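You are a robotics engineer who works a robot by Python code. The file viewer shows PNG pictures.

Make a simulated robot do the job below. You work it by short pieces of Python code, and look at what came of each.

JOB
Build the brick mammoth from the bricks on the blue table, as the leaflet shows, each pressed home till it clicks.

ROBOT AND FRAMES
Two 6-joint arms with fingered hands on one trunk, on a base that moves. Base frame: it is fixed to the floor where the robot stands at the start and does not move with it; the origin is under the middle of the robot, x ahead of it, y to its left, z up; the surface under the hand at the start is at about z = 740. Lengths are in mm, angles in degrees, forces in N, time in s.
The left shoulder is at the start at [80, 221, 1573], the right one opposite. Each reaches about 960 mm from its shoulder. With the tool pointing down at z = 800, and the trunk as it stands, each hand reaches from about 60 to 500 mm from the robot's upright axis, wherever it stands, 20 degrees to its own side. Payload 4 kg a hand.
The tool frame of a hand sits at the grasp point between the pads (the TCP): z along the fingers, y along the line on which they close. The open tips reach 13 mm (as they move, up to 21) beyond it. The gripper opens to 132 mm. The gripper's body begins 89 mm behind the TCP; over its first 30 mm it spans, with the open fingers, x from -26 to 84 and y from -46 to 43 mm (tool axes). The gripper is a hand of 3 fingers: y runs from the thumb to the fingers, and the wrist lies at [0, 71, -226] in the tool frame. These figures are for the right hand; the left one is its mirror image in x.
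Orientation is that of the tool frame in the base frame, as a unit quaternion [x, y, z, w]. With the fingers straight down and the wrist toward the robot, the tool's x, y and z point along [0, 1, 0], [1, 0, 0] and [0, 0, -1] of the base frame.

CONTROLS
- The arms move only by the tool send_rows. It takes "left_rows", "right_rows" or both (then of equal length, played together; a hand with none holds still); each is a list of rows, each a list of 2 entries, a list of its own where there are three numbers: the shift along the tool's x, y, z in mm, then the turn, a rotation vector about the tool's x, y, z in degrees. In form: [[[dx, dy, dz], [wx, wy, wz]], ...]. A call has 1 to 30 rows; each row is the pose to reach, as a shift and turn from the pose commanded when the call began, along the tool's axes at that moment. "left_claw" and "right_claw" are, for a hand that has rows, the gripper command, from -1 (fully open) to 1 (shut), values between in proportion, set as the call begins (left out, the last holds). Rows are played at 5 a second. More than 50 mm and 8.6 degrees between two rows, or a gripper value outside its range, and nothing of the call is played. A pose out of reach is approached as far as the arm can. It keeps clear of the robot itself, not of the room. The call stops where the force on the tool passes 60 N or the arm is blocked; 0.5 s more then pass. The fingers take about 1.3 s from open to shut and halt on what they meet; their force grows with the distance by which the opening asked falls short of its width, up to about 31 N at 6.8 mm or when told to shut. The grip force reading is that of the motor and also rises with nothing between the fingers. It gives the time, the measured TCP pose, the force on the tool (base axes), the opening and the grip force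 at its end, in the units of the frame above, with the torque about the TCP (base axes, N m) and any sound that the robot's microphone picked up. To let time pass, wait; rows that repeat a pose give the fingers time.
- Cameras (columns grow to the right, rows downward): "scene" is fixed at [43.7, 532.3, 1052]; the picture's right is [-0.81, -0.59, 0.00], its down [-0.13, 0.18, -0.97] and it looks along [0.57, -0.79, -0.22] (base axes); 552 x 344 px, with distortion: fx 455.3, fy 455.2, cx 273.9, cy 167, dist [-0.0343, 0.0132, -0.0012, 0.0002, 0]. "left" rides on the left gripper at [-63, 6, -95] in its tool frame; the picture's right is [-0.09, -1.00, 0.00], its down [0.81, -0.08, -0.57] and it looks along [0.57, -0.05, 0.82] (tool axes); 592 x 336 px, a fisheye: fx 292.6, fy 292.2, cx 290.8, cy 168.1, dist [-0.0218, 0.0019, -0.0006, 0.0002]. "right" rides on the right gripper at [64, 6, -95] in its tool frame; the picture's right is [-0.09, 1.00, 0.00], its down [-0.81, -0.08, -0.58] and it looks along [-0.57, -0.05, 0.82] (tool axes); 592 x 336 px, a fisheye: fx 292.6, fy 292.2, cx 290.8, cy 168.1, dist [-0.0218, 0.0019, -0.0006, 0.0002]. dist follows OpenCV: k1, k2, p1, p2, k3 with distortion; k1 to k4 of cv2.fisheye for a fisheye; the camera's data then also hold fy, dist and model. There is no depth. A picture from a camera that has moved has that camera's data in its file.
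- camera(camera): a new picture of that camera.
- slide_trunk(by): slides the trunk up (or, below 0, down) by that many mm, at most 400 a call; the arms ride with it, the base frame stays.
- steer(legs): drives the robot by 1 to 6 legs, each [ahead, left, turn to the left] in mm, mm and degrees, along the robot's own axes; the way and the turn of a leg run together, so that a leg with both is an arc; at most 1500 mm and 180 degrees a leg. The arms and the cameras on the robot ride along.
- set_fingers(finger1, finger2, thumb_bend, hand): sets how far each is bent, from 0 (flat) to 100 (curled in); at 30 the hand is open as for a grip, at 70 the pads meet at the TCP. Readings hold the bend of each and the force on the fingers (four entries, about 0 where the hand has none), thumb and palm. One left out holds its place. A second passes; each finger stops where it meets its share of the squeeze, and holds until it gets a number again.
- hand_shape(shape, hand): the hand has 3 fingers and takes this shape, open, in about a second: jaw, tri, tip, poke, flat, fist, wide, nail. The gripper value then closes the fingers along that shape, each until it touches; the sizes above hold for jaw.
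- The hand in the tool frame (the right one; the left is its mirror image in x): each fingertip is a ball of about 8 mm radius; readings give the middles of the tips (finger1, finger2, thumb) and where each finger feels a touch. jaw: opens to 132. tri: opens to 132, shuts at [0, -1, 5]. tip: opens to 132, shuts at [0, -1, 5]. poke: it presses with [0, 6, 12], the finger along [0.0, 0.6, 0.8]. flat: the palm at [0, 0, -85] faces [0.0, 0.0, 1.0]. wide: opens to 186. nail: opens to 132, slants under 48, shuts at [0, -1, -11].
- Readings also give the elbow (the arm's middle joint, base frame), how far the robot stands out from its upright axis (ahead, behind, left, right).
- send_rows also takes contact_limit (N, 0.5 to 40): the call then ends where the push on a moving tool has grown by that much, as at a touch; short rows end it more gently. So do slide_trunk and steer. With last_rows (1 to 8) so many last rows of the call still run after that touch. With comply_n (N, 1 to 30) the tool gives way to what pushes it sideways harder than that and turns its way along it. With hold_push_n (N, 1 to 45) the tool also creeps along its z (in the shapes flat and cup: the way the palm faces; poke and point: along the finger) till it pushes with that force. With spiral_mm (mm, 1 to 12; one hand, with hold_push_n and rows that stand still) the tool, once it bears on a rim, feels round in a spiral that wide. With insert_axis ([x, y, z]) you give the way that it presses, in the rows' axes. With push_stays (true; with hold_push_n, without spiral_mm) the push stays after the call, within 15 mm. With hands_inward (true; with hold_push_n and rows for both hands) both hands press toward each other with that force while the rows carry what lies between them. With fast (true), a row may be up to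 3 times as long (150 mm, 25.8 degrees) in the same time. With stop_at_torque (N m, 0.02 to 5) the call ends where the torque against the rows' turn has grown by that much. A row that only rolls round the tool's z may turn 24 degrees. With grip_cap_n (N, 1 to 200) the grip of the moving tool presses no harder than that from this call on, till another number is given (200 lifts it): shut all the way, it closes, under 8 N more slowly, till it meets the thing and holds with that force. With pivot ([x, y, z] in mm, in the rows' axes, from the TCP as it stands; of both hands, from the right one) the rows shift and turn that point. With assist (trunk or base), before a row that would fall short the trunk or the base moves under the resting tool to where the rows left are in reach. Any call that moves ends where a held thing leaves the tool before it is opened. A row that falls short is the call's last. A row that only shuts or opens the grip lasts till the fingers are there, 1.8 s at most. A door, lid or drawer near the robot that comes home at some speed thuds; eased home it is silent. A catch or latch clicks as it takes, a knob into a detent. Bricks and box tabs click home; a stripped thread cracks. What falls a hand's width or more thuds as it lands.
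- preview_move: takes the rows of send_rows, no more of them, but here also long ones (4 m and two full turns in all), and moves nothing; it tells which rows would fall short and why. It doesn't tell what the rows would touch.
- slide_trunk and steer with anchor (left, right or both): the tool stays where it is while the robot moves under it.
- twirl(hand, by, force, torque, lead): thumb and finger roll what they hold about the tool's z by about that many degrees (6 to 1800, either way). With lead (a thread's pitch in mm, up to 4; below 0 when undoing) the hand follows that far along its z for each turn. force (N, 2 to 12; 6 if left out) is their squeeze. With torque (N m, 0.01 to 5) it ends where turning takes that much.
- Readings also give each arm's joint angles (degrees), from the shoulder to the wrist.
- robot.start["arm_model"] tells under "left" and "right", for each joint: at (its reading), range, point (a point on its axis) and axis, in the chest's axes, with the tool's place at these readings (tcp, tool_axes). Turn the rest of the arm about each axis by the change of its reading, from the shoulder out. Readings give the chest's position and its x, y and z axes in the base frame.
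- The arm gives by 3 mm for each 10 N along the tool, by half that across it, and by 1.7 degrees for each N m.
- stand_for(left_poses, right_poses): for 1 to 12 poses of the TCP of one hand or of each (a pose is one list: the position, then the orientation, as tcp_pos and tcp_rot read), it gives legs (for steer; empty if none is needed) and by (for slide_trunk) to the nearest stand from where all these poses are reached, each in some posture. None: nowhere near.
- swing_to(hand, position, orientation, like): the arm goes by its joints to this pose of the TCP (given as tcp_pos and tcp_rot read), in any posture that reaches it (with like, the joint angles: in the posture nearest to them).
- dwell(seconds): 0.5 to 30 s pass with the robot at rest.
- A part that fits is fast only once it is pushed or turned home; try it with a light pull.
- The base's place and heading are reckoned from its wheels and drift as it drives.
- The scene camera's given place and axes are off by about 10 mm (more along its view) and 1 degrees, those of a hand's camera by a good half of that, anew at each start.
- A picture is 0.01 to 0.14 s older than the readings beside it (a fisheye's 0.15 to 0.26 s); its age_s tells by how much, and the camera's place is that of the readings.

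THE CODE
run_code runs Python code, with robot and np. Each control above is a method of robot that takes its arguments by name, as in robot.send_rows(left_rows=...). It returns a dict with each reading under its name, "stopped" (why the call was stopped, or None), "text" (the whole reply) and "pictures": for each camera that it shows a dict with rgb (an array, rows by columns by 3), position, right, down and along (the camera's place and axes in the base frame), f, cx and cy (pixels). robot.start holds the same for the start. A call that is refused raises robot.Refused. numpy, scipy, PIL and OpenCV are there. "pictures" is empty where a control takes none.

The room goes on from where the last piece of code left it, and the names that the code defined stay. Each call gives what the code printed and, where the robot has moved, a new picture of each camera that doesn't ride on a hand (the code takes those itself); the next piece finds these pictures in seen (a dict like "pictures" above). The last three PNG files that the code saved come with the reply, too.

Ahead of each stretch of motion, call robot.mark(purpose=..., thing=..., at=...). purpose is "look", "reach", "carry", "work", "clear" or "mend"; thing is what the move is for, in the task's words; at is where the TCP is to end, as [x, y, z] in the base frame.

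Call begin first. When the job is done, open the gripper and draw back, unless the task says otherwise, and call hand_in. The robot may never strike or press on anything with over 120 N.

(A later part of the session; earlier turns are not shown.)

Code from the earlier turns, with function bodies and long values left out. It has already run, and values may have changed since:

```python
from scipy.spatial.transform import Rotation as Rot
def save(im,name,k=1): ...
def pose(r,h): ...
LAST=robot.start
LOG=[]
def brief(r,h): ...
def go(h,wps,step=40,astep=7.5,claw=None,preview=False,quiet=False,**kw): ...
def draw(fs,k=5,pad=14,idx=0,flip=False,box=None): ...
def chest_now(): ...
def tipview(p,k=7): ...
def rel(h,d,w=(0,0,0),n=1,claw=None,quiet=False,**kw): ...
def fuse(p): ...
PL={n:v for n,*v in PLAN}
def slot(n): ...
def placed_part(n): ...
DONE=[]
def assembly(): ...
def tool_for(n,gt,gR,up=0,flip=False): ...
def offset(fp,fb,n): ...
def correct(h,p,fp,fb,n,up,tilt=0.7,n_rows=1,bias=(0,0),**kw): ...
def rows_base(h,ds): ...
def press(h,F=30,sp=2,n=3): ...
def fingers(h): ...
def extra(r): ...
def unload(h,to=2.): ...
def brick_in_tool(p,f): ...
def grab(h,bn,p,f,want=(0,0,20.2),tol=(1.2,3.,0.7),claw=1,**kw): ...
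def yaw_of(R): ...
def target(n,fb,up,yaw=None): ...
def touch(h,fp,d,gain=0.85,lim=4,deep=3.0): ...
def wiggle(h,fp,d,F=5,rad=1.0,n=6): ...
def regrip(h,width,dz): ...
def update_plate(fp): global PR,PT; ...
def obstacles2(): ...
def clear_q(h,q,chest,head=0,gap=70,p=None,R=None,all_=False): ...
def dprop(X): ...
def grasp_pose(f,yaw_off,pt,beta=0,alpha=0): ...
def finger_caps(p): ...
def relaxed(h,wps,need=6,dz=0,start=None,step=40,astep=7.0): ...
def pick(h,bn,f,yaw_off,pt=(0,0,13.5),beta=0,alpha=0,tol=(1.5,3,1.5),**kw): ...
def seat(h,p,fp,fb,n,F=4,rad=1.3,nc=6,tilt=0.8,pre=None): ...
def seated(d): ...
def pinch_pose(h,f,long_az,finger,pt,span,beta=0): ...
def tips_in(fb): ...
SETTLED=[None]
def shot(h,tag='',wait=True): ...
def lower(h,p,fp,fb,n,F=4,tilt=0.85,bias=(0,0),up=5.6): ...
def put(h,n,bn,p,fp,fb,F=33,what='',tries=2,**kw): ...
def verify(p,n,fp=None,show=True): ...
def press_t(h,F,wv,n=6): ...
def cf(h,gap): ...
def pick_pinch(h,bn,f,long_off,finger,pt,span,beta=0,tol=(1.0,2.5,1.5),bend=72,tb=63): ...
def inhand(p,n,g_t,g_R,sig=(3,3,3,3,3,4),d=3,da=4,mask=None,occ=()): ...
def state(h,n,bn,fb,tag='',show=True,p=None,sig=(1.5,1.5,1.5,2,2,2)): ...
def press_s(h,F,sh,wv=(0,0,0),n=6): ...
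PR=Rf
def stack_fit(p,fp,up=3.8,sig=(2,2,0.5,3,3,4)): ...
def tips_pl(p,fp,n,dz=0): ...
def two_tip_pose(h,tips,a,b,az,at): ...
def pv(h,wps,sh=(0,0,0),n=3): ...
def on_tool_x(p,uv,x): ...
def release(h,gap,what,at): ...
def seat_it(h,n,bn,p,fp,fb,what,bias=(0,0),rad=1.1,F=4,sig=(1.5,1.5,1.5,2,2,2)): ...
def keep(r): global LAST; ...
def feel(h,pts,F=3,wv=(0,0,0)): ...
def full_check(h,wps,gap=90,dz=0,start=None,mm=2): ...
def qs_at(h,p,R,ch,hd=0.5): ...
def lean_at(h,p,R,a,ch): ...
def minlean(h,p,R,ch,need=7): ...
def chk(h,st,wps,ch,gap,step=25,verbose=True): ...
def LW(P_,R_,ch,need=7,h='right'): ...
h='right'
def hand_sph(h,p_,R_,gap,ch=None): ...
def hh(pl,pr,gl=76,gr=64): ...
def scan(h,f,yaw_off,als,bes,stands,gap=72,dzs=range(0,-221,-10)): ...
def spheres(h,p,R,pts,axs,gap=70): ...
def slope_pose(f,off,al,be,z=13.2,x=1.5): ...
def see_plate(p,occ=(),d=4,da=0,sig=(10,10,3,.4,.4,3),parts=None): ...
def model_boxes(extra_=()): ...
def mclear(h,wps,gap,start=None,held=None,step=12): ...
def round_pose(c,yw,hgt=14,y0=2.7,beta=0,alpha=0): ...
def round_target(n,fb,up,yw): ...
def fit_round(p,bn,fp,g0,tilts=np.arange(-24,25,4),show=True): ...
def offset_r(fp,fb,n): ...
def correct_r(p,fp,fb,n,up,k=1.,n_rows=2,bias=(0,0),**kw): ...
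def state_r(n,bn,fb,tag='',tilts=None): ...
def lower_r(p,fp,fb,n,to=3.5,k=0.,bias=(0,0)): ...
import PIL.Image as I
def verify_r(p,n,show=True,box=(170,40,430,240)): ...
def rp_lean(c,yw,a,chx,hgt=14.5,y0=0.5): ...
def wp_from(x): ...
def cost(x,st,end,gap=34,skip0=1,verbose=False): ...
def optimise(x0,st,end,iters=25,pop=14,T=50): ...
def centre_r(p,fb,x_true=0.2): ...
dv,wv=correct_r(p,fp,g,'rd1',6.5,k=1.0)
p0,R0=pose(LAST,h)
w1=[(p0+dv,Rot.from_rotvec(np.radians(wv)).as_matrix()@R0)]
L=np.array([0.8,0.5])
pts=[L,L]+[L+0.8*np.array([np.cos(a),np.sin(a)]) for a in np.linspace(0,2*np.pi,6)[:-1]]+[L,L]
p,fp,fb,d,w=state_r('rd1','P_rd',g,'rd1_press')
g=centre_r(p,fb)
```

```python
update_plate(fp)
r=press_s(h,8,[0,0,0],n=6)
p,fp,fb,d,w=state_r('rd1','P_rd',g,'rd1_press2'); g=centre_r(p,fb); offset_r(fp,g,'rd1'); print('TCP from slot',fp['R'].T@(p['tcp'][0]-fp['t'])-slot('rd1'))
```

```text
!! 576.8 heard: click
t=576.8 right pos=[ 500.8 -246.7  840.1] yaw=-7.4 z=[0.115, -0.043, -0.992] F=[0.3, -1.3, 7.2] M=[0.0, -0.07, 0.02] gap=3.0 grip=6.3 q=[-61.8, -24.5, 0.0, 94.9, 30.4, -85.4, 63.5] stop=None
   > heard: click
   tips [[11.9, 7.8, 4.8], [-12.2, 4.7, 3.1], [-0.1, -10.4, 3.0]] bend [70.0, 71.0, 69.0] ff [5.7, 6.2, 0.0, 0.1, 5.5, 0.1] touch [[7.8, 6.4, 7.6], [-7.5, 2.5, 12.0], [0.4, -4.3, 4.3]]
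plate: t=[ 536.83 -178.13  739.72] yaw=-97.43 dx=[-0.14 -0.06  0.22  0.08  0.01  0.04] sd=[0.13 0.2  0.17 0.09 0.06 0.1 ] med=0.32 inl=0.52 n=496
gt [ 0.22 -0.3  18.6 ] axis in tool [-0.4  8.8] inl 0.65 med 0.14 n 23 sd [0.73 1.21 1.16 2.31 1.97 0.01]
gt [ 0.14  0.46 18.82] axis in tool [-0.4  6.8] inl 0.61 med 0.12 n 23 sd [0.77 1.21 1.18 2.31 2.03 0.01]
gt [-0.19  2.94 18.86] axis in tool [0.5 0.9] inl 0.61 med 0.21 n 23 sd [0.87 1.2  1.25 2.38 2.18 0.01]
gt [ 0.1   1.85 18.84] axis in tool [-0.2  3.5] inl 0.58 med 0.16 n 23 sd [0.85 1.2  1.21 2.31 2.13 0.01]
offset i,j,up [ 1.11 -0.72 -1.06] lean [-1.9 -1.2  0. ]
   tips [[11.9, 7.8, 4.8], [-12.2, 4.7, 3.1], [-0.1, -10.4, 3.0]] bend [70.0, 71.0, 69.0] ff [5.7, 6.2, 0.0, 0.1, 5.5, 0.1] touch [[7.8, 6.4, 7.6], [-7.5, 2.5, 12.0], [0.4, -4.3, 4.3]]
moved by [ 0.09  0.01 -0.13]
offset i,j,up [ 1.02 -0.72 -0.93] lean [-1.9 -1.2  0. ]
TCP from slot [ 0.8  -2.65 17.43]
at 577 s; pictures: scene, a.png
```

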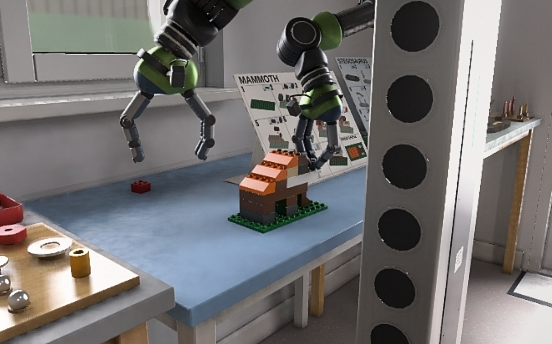

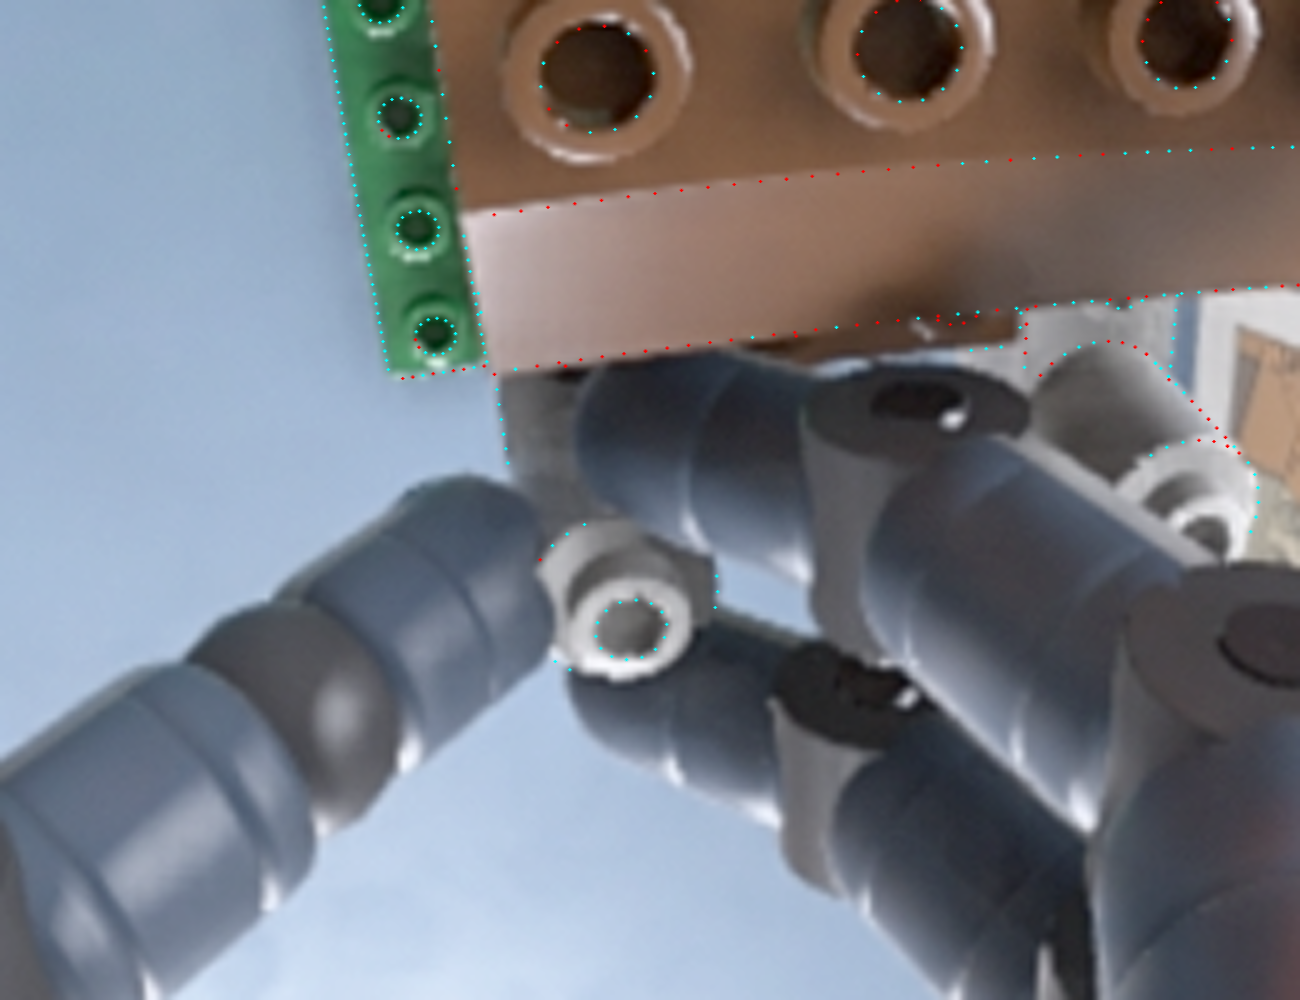

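```python
DONE.append('rd1'); update_plate(fp)
robot.mark(purpose='clear',thing='second white round brick',at=[470,-330,900])
rel(h,[0,0,2.0],n=2)
r=keep(robot.set_fingers(hand=h,finger2=60,thumb_bend=61)); brief(r,h); extra(r); fingers(h); SETTLED[0]=LAST
p=shot(h,'rd1_open'); fp,g=verify_r(p,'rd1'); X=tips_pl(p,fp,'rd1')
```

```text
t=577.8 right pos=[ 502.1 -247.9  842. ] yaw=-7.4 z=[0.113, -0.044, -0.993] F=[-0.1, 0.8, 2.5] M=[-0.02, -0.01, 0.01] gap=2.1 grip=4.7 q=[-61.6, -24.6, 0.0, 95.1, 30.4, -85.6, 63.4] stop=None
t=579.3 right pos=[ 501.5 -247.7  840.5] yaw=-7.4 z=[0.113, -0.044, -0.993] F=[0.1, 0.1, 0.4] M=[0.02, 0.0, -0.03] gap=18.4 grip=0.0 q=[-61.5, -24.6, 0.0, 95.0, 30.4, -85.5, 63.2] stop=None
   tips [[12.4, 9.7, 6.8], [-12.0, 14.2, 5.1], [-0.1, -23.4, 2.6]] bend [69.0, 66.0, 61.0] ff [0.5, 0.0, 0.0, 0.0, 0.0, 0.0] touch [[6.6, 6.4, 5.6], None, None]
plate: t=[ 536.79 -179.34  739.39] yaw=-97.42 dx=[-0.04 -0.41 -0.11  0.    0.04  0.01] sd=[0.13 0.2  0.17 0.09 0.06 0.1 ] med=0.32 inl=0.53 n=477
inl 0.58 med 0.35 n 58 [0.19 0.24 0.61 1.18 0.73 0.01] offset i,j,up [ 0.    0.05 -0.25] lean [-0.2 -0.1  0. ]
inl 0.57 med 0.35 n 58 [0.19 0.24 0.61 1.18 0.72 0.01] offset i,j,up [-0.01  0.06 -0.15] lean [-0.1 -0.3  0. ]
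inl 0.58 med 0.35 n 58 [0.19 0.24 0.61 1.17 0.72 0.01] offset i,j,up [-0.02  0.06 -0.06] lean [-0.1 -0.4  0. ]
tips from rd1 [[-12.1, 8.4, 11.5], [12.3, 12.6, 14.4], [0.4, -25.0, 12.0]]
at 579 s; pictures: scene, a.png
```

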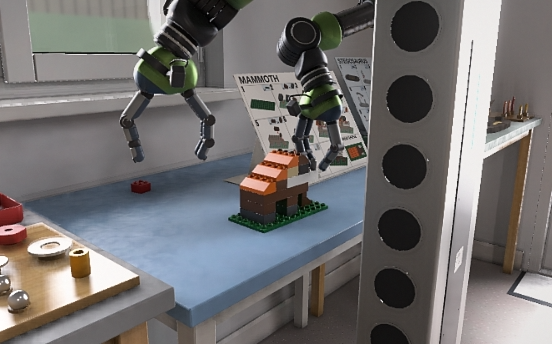

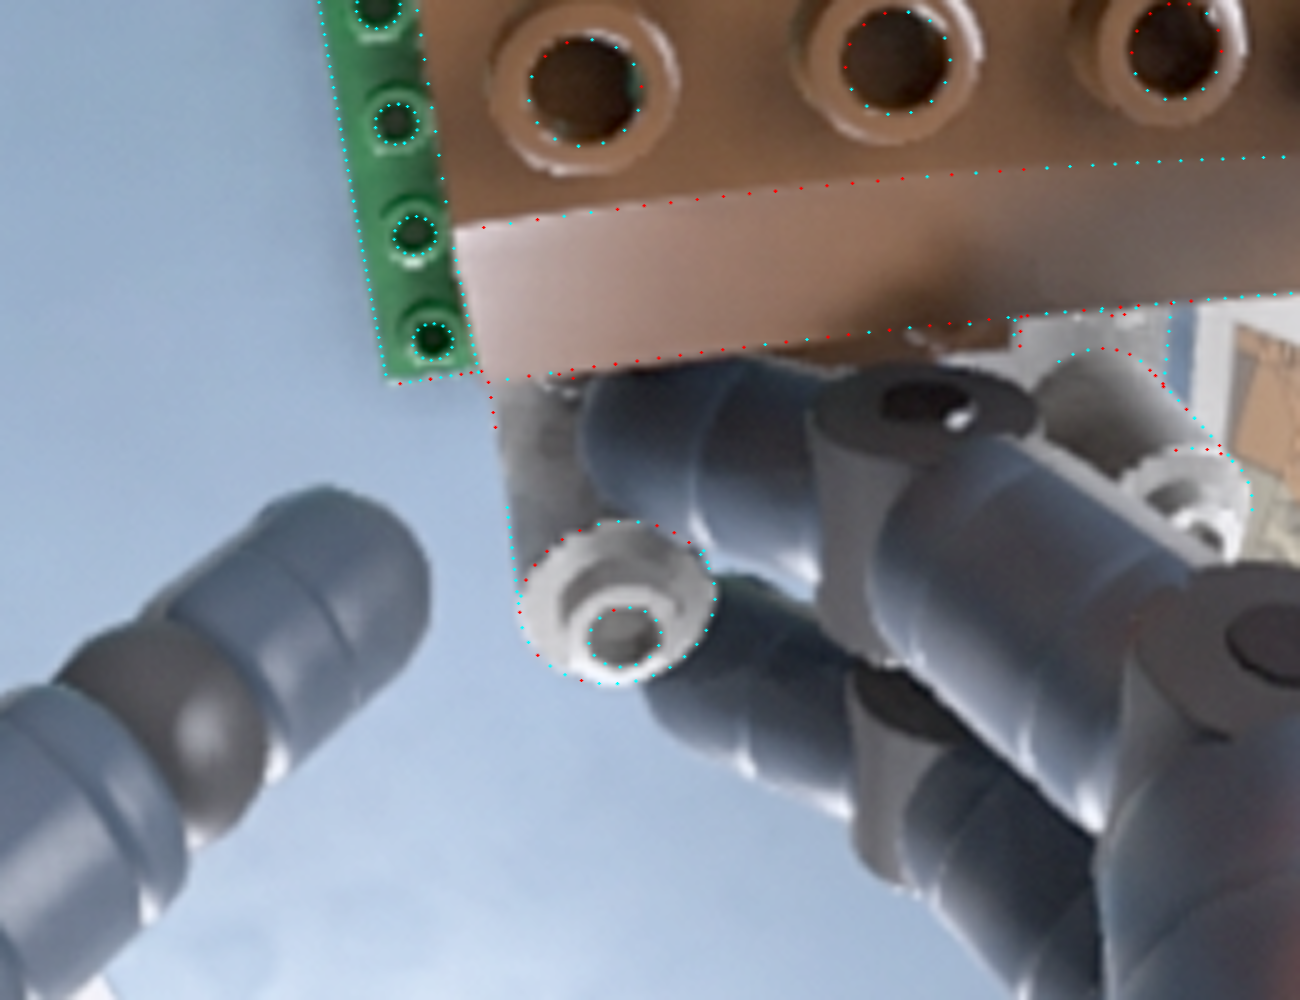

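```python
update_plate(fp); p0,R0=pose(LAST,h); ch,hd=chest_now()
w1=[(p0+PR@[-0.8,1.5,0]+[0,0,8],R0),(p0+PR@[0,3,0]+[0,0,30],R0),(p0+PR@[8,-6,0]+[0,0,52],R0)]
w2=[LW((470,-320,910),R0,ch,8),LW((465,-390,915),R0,ch,8)]
full_check(h,w1+w2,gap=100); mclear(h,w2,110,start=w1[-1]); r=go(h,w1+w2,preview=True)
go(h,w1,step=14)
p=shot(h,'final_top'); fp=see_plate(p); save(draw(fp,3,box=(60,0,492,336)),'a.png')
for n in ('rd1','rd2'): verify_r(p,n,show=False)
```

```text
right 26/81le 23/102le 22/114le 22/126le 21/131le 16/132le 14/133le | last q [ -20.  -47.    0.  117.   14. -101.   27.] OK
model clearance [31, 40, 48, 54, 61, 69, 77, 86, 94, 103, 112, 122, 132, 136]
7 every row is in reach
right fingertips at the last pose, as now bent (base frame): [[475.0, -379.0, 910.0], [477.0, -403.0, 913.0], [442.0, -387.0, 910.0]]
t=581.0 right pos=[ 493.5 -252.9  892.5] yaw=-7.3 z=[0.113, -0.041, -0.993] F=[-0.3, -0.7, 0.1] M=[0.02, 0.01, -0.01] gap=19.2 grip=0.0 q=[-62.9, -28.9, 0.0, 106.6, 30.6, -91.1, 68.1] stop=None
plate: t=[ 536.22 -179.12  741.49] yaw=-97.42 dx=[ 0.22  1.02  1.99  0.2  -0.2   0.  ] sd=[0.16 0.18 0.32 0.08 0.09 0.11] med=0.36 inl=0.52 n=848
plate: t=[ 536.35 -178.71  742.81] yaw=-97.28 dx=[ 0.35  1.43  3.31  0.2  -0.66  0.13] sd=[0.18 0.18 0.32 0.09 0.1  0.12] med=0.31 inl=0.53 n=758
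inl 0.46 med 0.34 n 61 [0.23 0.24 1.3  1.4  0.8  0.01] offset i,j,up [-0.01  0.09 -0.43] lean [-2.  -0.2  0. ]
inl 0.47 med 0.39 n 61 [0.23 0.24 1.32 1.41 0.8  0.01] offset i,j,up [-0.01  0.07 -0.11] lean [-2.  -0.5  0. ]
inl 0.46 med 0.41 n 61 [0.23 0.24 1.33 1.42 0.8  0.01] offset i,j,up [-0.03  0.06  0.21] lean [-2.  -0.8  0. ]
plate: t=[ 536.23 -179.22  741.21] yaw=-97.46 dx=[-0.56  0.92  3.21  0.2  -0.1  -0.05] sd=[0.17 0.18 0.34 0.08 0.09 0.13] med=0.34 inl=0.51 n=758
inl 0.75 med 0.2 n 66 [0.22 0.23 0.86 1.15 1.05 0.01] offset i,j,up [ 0.   -0.04 -0.13] lean [ 0.2 -0.4  0. ]
inl 0.73 med 0.19 n 66 [0.22 0.23 0.87 1.15 1.05 0.01] offset i,j,up [-0.01 -0.05  0.02] lean [ 0.3 -0.6  0. ]
inl 0.73 med 0.19 n 66 [0.22 0.23 0.88 1.16 1.05 0.01] offset i,j,up [-0.01 -0.05  0.17] lean [ 0.4 -0.7  0. ]
at 581 s; pictures: scene, a.png
```

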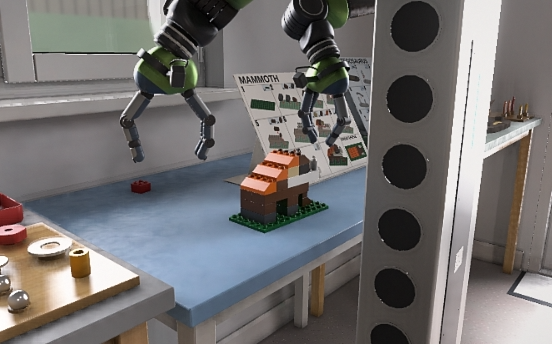

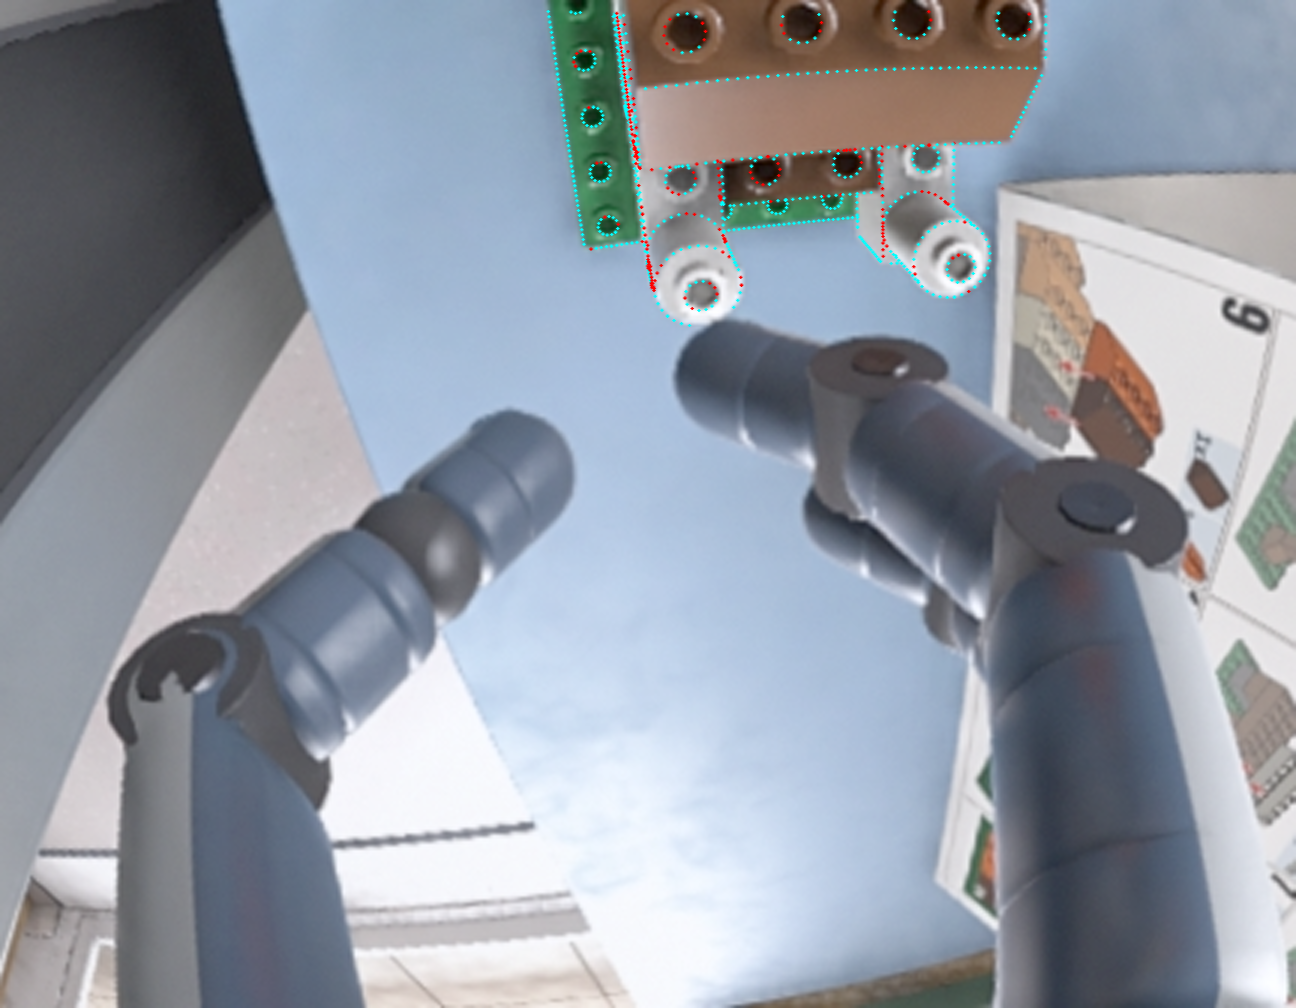

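```python
robot.mark(purpose='clear',thing='brick mammoth',at=[465,-390,915])
r=go(h,w2,step=30,claw=-0.2,grip_cap_n=200); extra(r); fingers(h); brief(r,'left')
p=shot('right','final_r'); pl=shot('left','final_l'); sc=robot.camera(camera='scene')['pictures']['scene']
I.fromarray(p['rgb']).resize((1480,840),I.BICUBIC).save('a.png')
I.fromarray(pl['rgb']).resize((1480,840),I.BICUBIC).save('b.png')
I.fromarray(sc['rgb']).crop((215,60,385,250)).resize((1020,1140),I.BICUBIC).save('c.png')
print(DONE,len(DONE),set(PL)-set(DONE))
```

```text
t=583.3 right pos=[ 463.5 -391.2  913.8] yaw=-7.2 z=[0.115, -0.046, -0.992] F=[-0.1, 0.2, 0.4] M=[0.0, -0.01, 0.01] gap=110.7 grip=0.0 q=[-24.9, -47.5, 0.0, 117.6, 16.1, -99.5, 31.6] stop=None
   tips [[11.7, 63.4, 5.1], [-11.2, 63.0, 5.8], [0.0, -65.0, 4.7]] bend [36.0, 37.0, 37.0] ff [0.0, 0.0, 0.1, 0.1, 0.0, 0.0] touch None
t=583.3 left pos=[570.3  68.9 903.4] yaw=-125.3 z=[-0.004, -0.001, -1.0] F=[-0.5, 0.1, 0.1] M=[-0.01, 0.0, 0.0] gap=75.7 grip=0.1 q=[-13.1, -43.6, 0.0, 113.7, -42.8, -60.6, -93.9] stop=None
['grey2', 'grey1', 'sl22', 'br24b', 'br24a', 'br12a', 'br28a', 'br28b', 'br12b', 'br23', 'wh1', 'wh2', 'tan22', 'or1', 'br24c', 'or2', 'tan24', 'black', 'or3', 'sl24', 'rd2', 'rd1'] 22 set()
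at 584 s; pictures: scene, a.png, b.png, c.png
```

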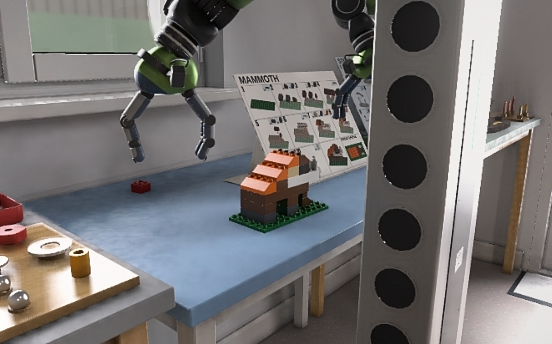

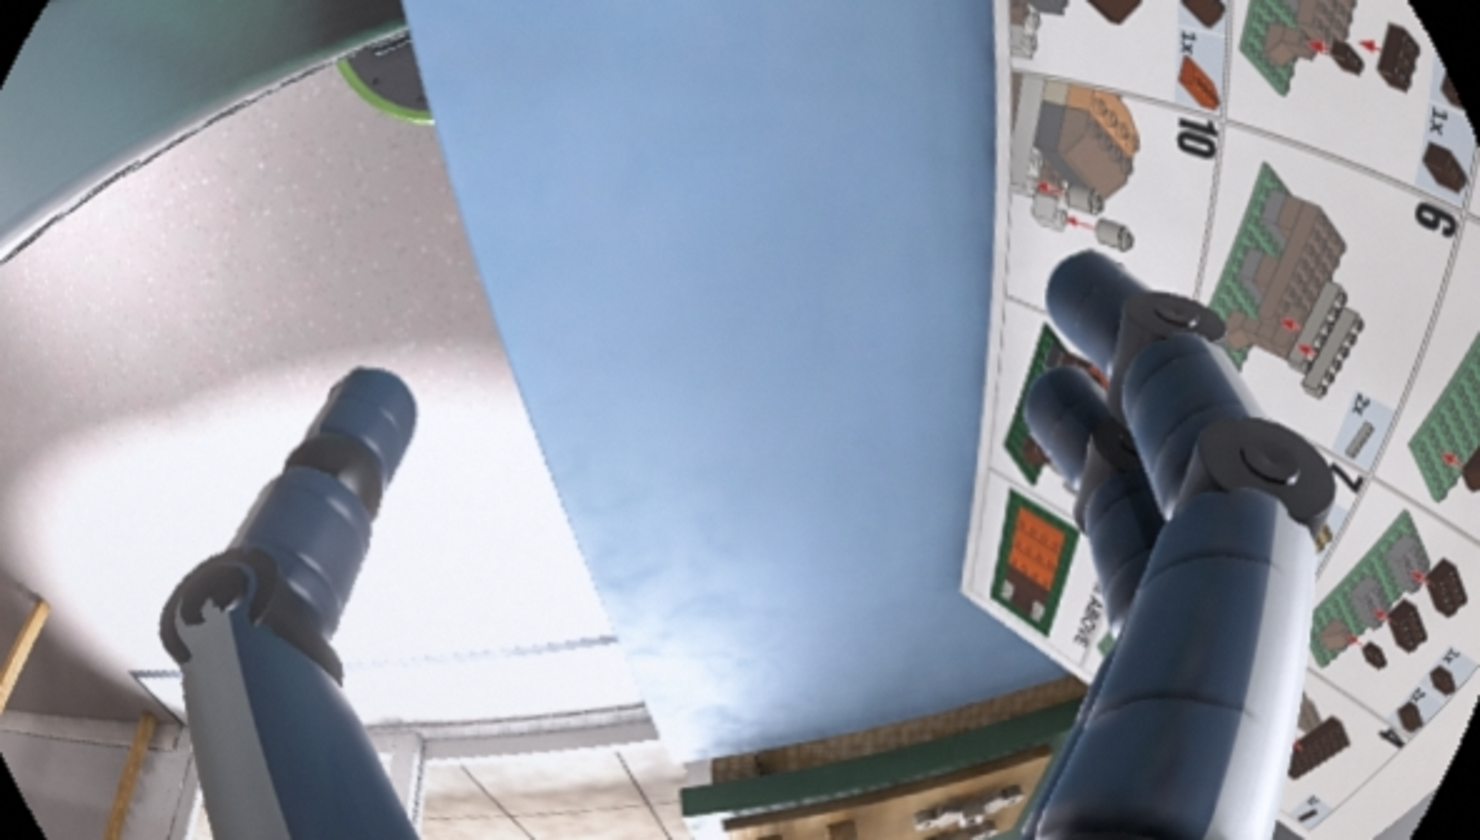

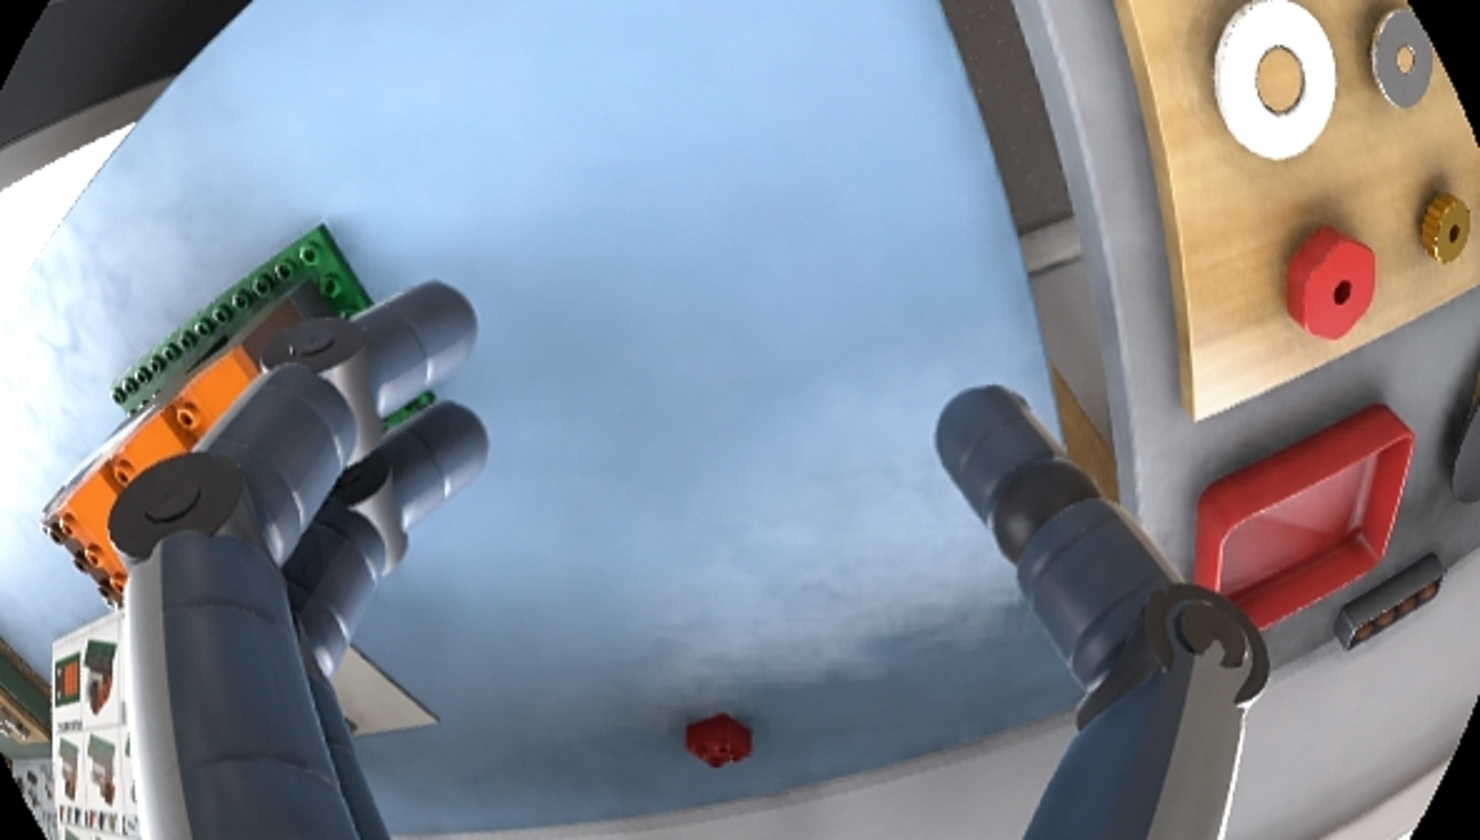

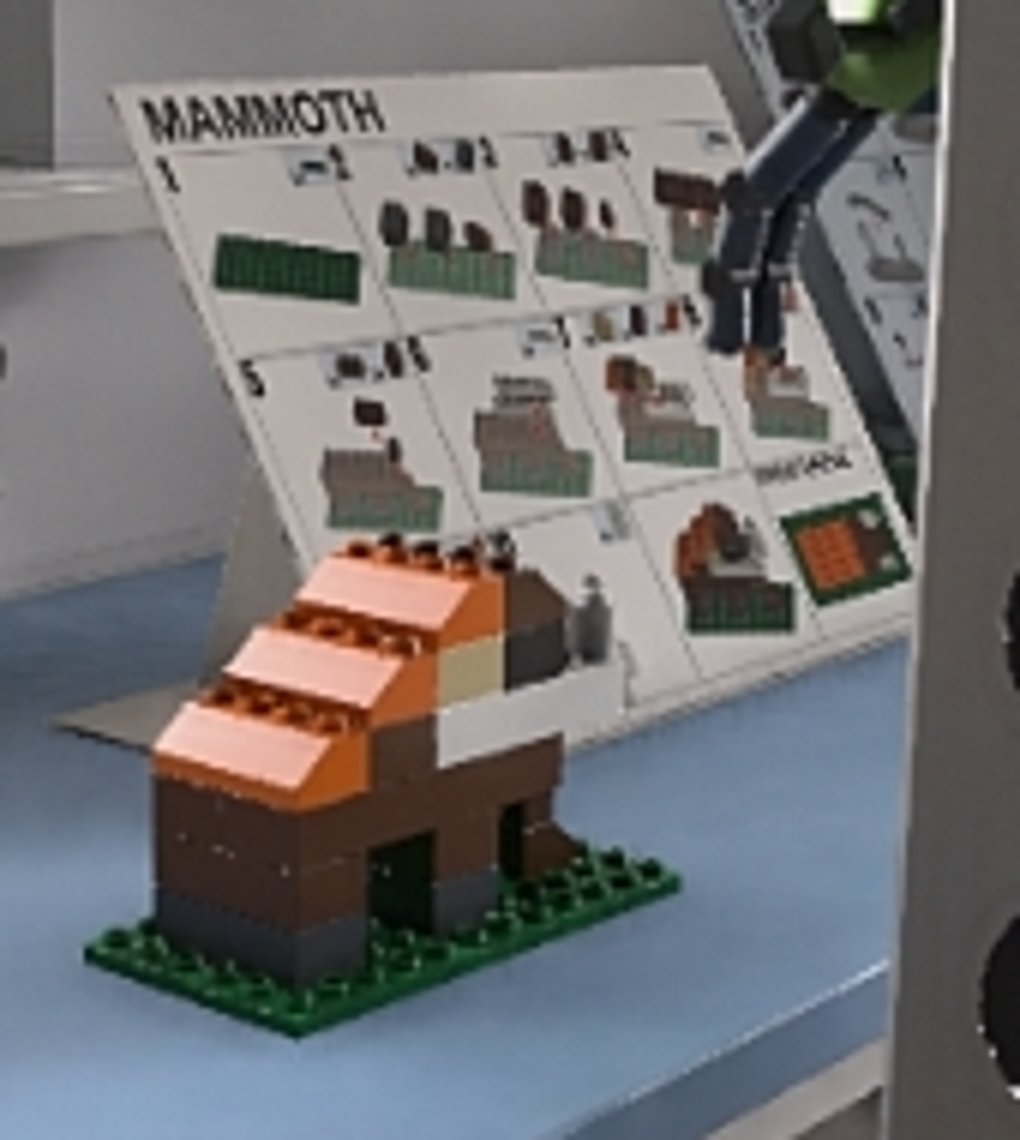

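```python
for r in LOG:
    s=[l for l in r['text'].split('\n') if 'heard' in l]
    if s or r.get('stopped'): print(r['t'],s,r.get('stopped'))
# overlay the planned model on the scene picture's own fit from the left hand
fp=see_plate(pl); save(draw(fp,5,box=(0,70,220,260)),'a.png')
```

```text
33.0 [] stopped in row 4 (right hand): the force on the tool changed by as much as was asked; the commanded pose now lies on the row's line, as far along as the tool got
59.8 ['heard: click'] None
75.2 [] stopped in row 3 (left hand): the force on the tool changed by as much as was asked; the commanded pose now lies on the row's line, as far along as the tool got
85.7 ['heard: click'] None
117.4 ['heard: click'] None
133.1 ['heard: click'] None
151.8 ['heard: click'] None
172.7 ['heard: click'] None
194.0 ['heard: click'] None
222.4 ['heard: click'] None
244.9 ['heard: click, pop'] stopped in row 6 (left hand): the held thing left the tool; the commanded pose is now the measured one
262.6 ['heard: click'] None
284.3 ['heard: click'] None
303.2 ['heard: click'] None
323.2 ['heard: click'] None
349.5 ['heard: click'] None
366.4 ['heard: click'] None
404.6 ['heard: click'] None
425.2 [] stopped in row 3 (right hand): the force on the tool changed by as much as was asked; the commanded pose now lies on the row's line, as far along as the tool got
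438.1 ['heard: click'] None
454.0 ['heard: click'] None
471.4 ['heard: click'] None
498.5 ['heard: click'] None
520.2 ['heard: click'] None
550.0 ['heard: click'] None
576.8 ['heard: click'] None
plate: t=[ 536.65 -181.02  740.23] yaw=-97.40 dx=[-0.15  2.32  2.23 -0.01 -0.02  0.02] sd=[0.12 0.44 0.3  0.15 0.09 0.08] med=0.28 inl=0.45 n=1896
at 584 s; pictures: a.png
```

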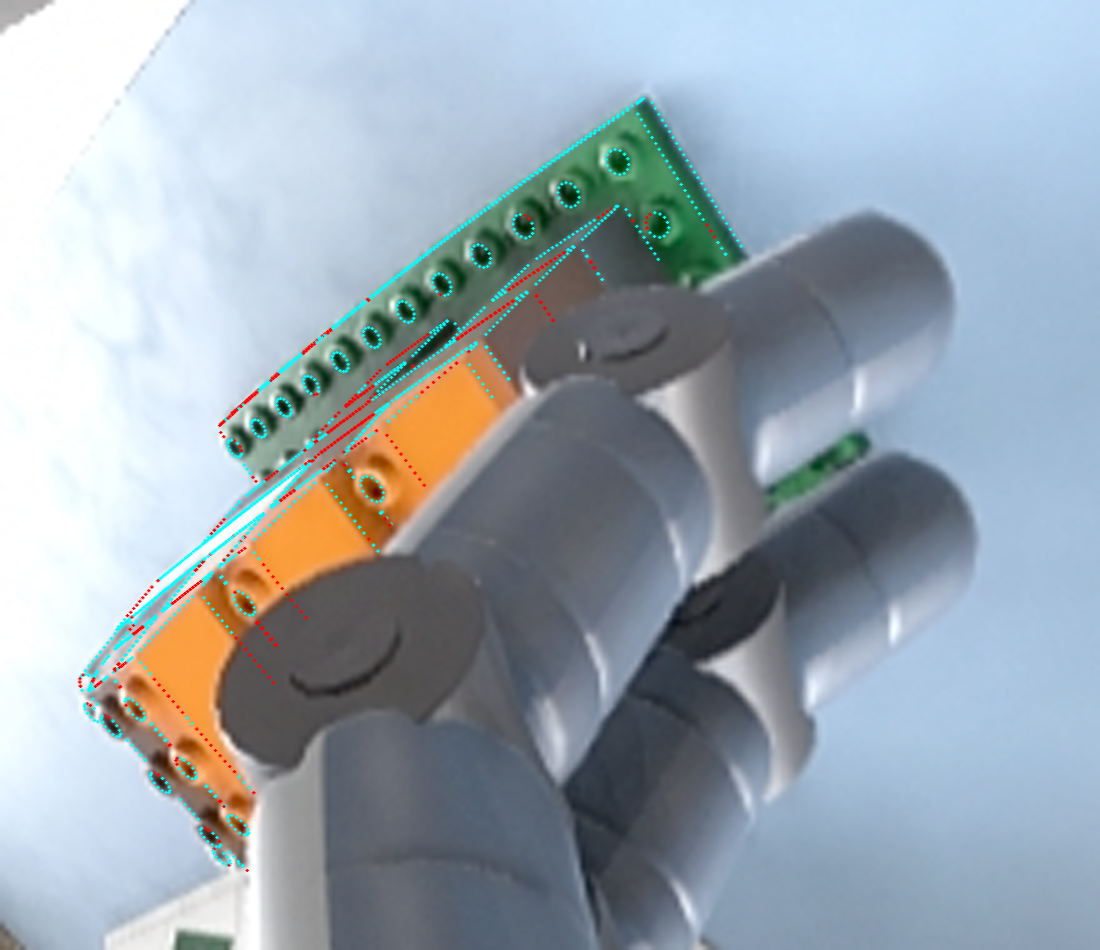

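Request:
hand_in()

```text
Handed in.
```

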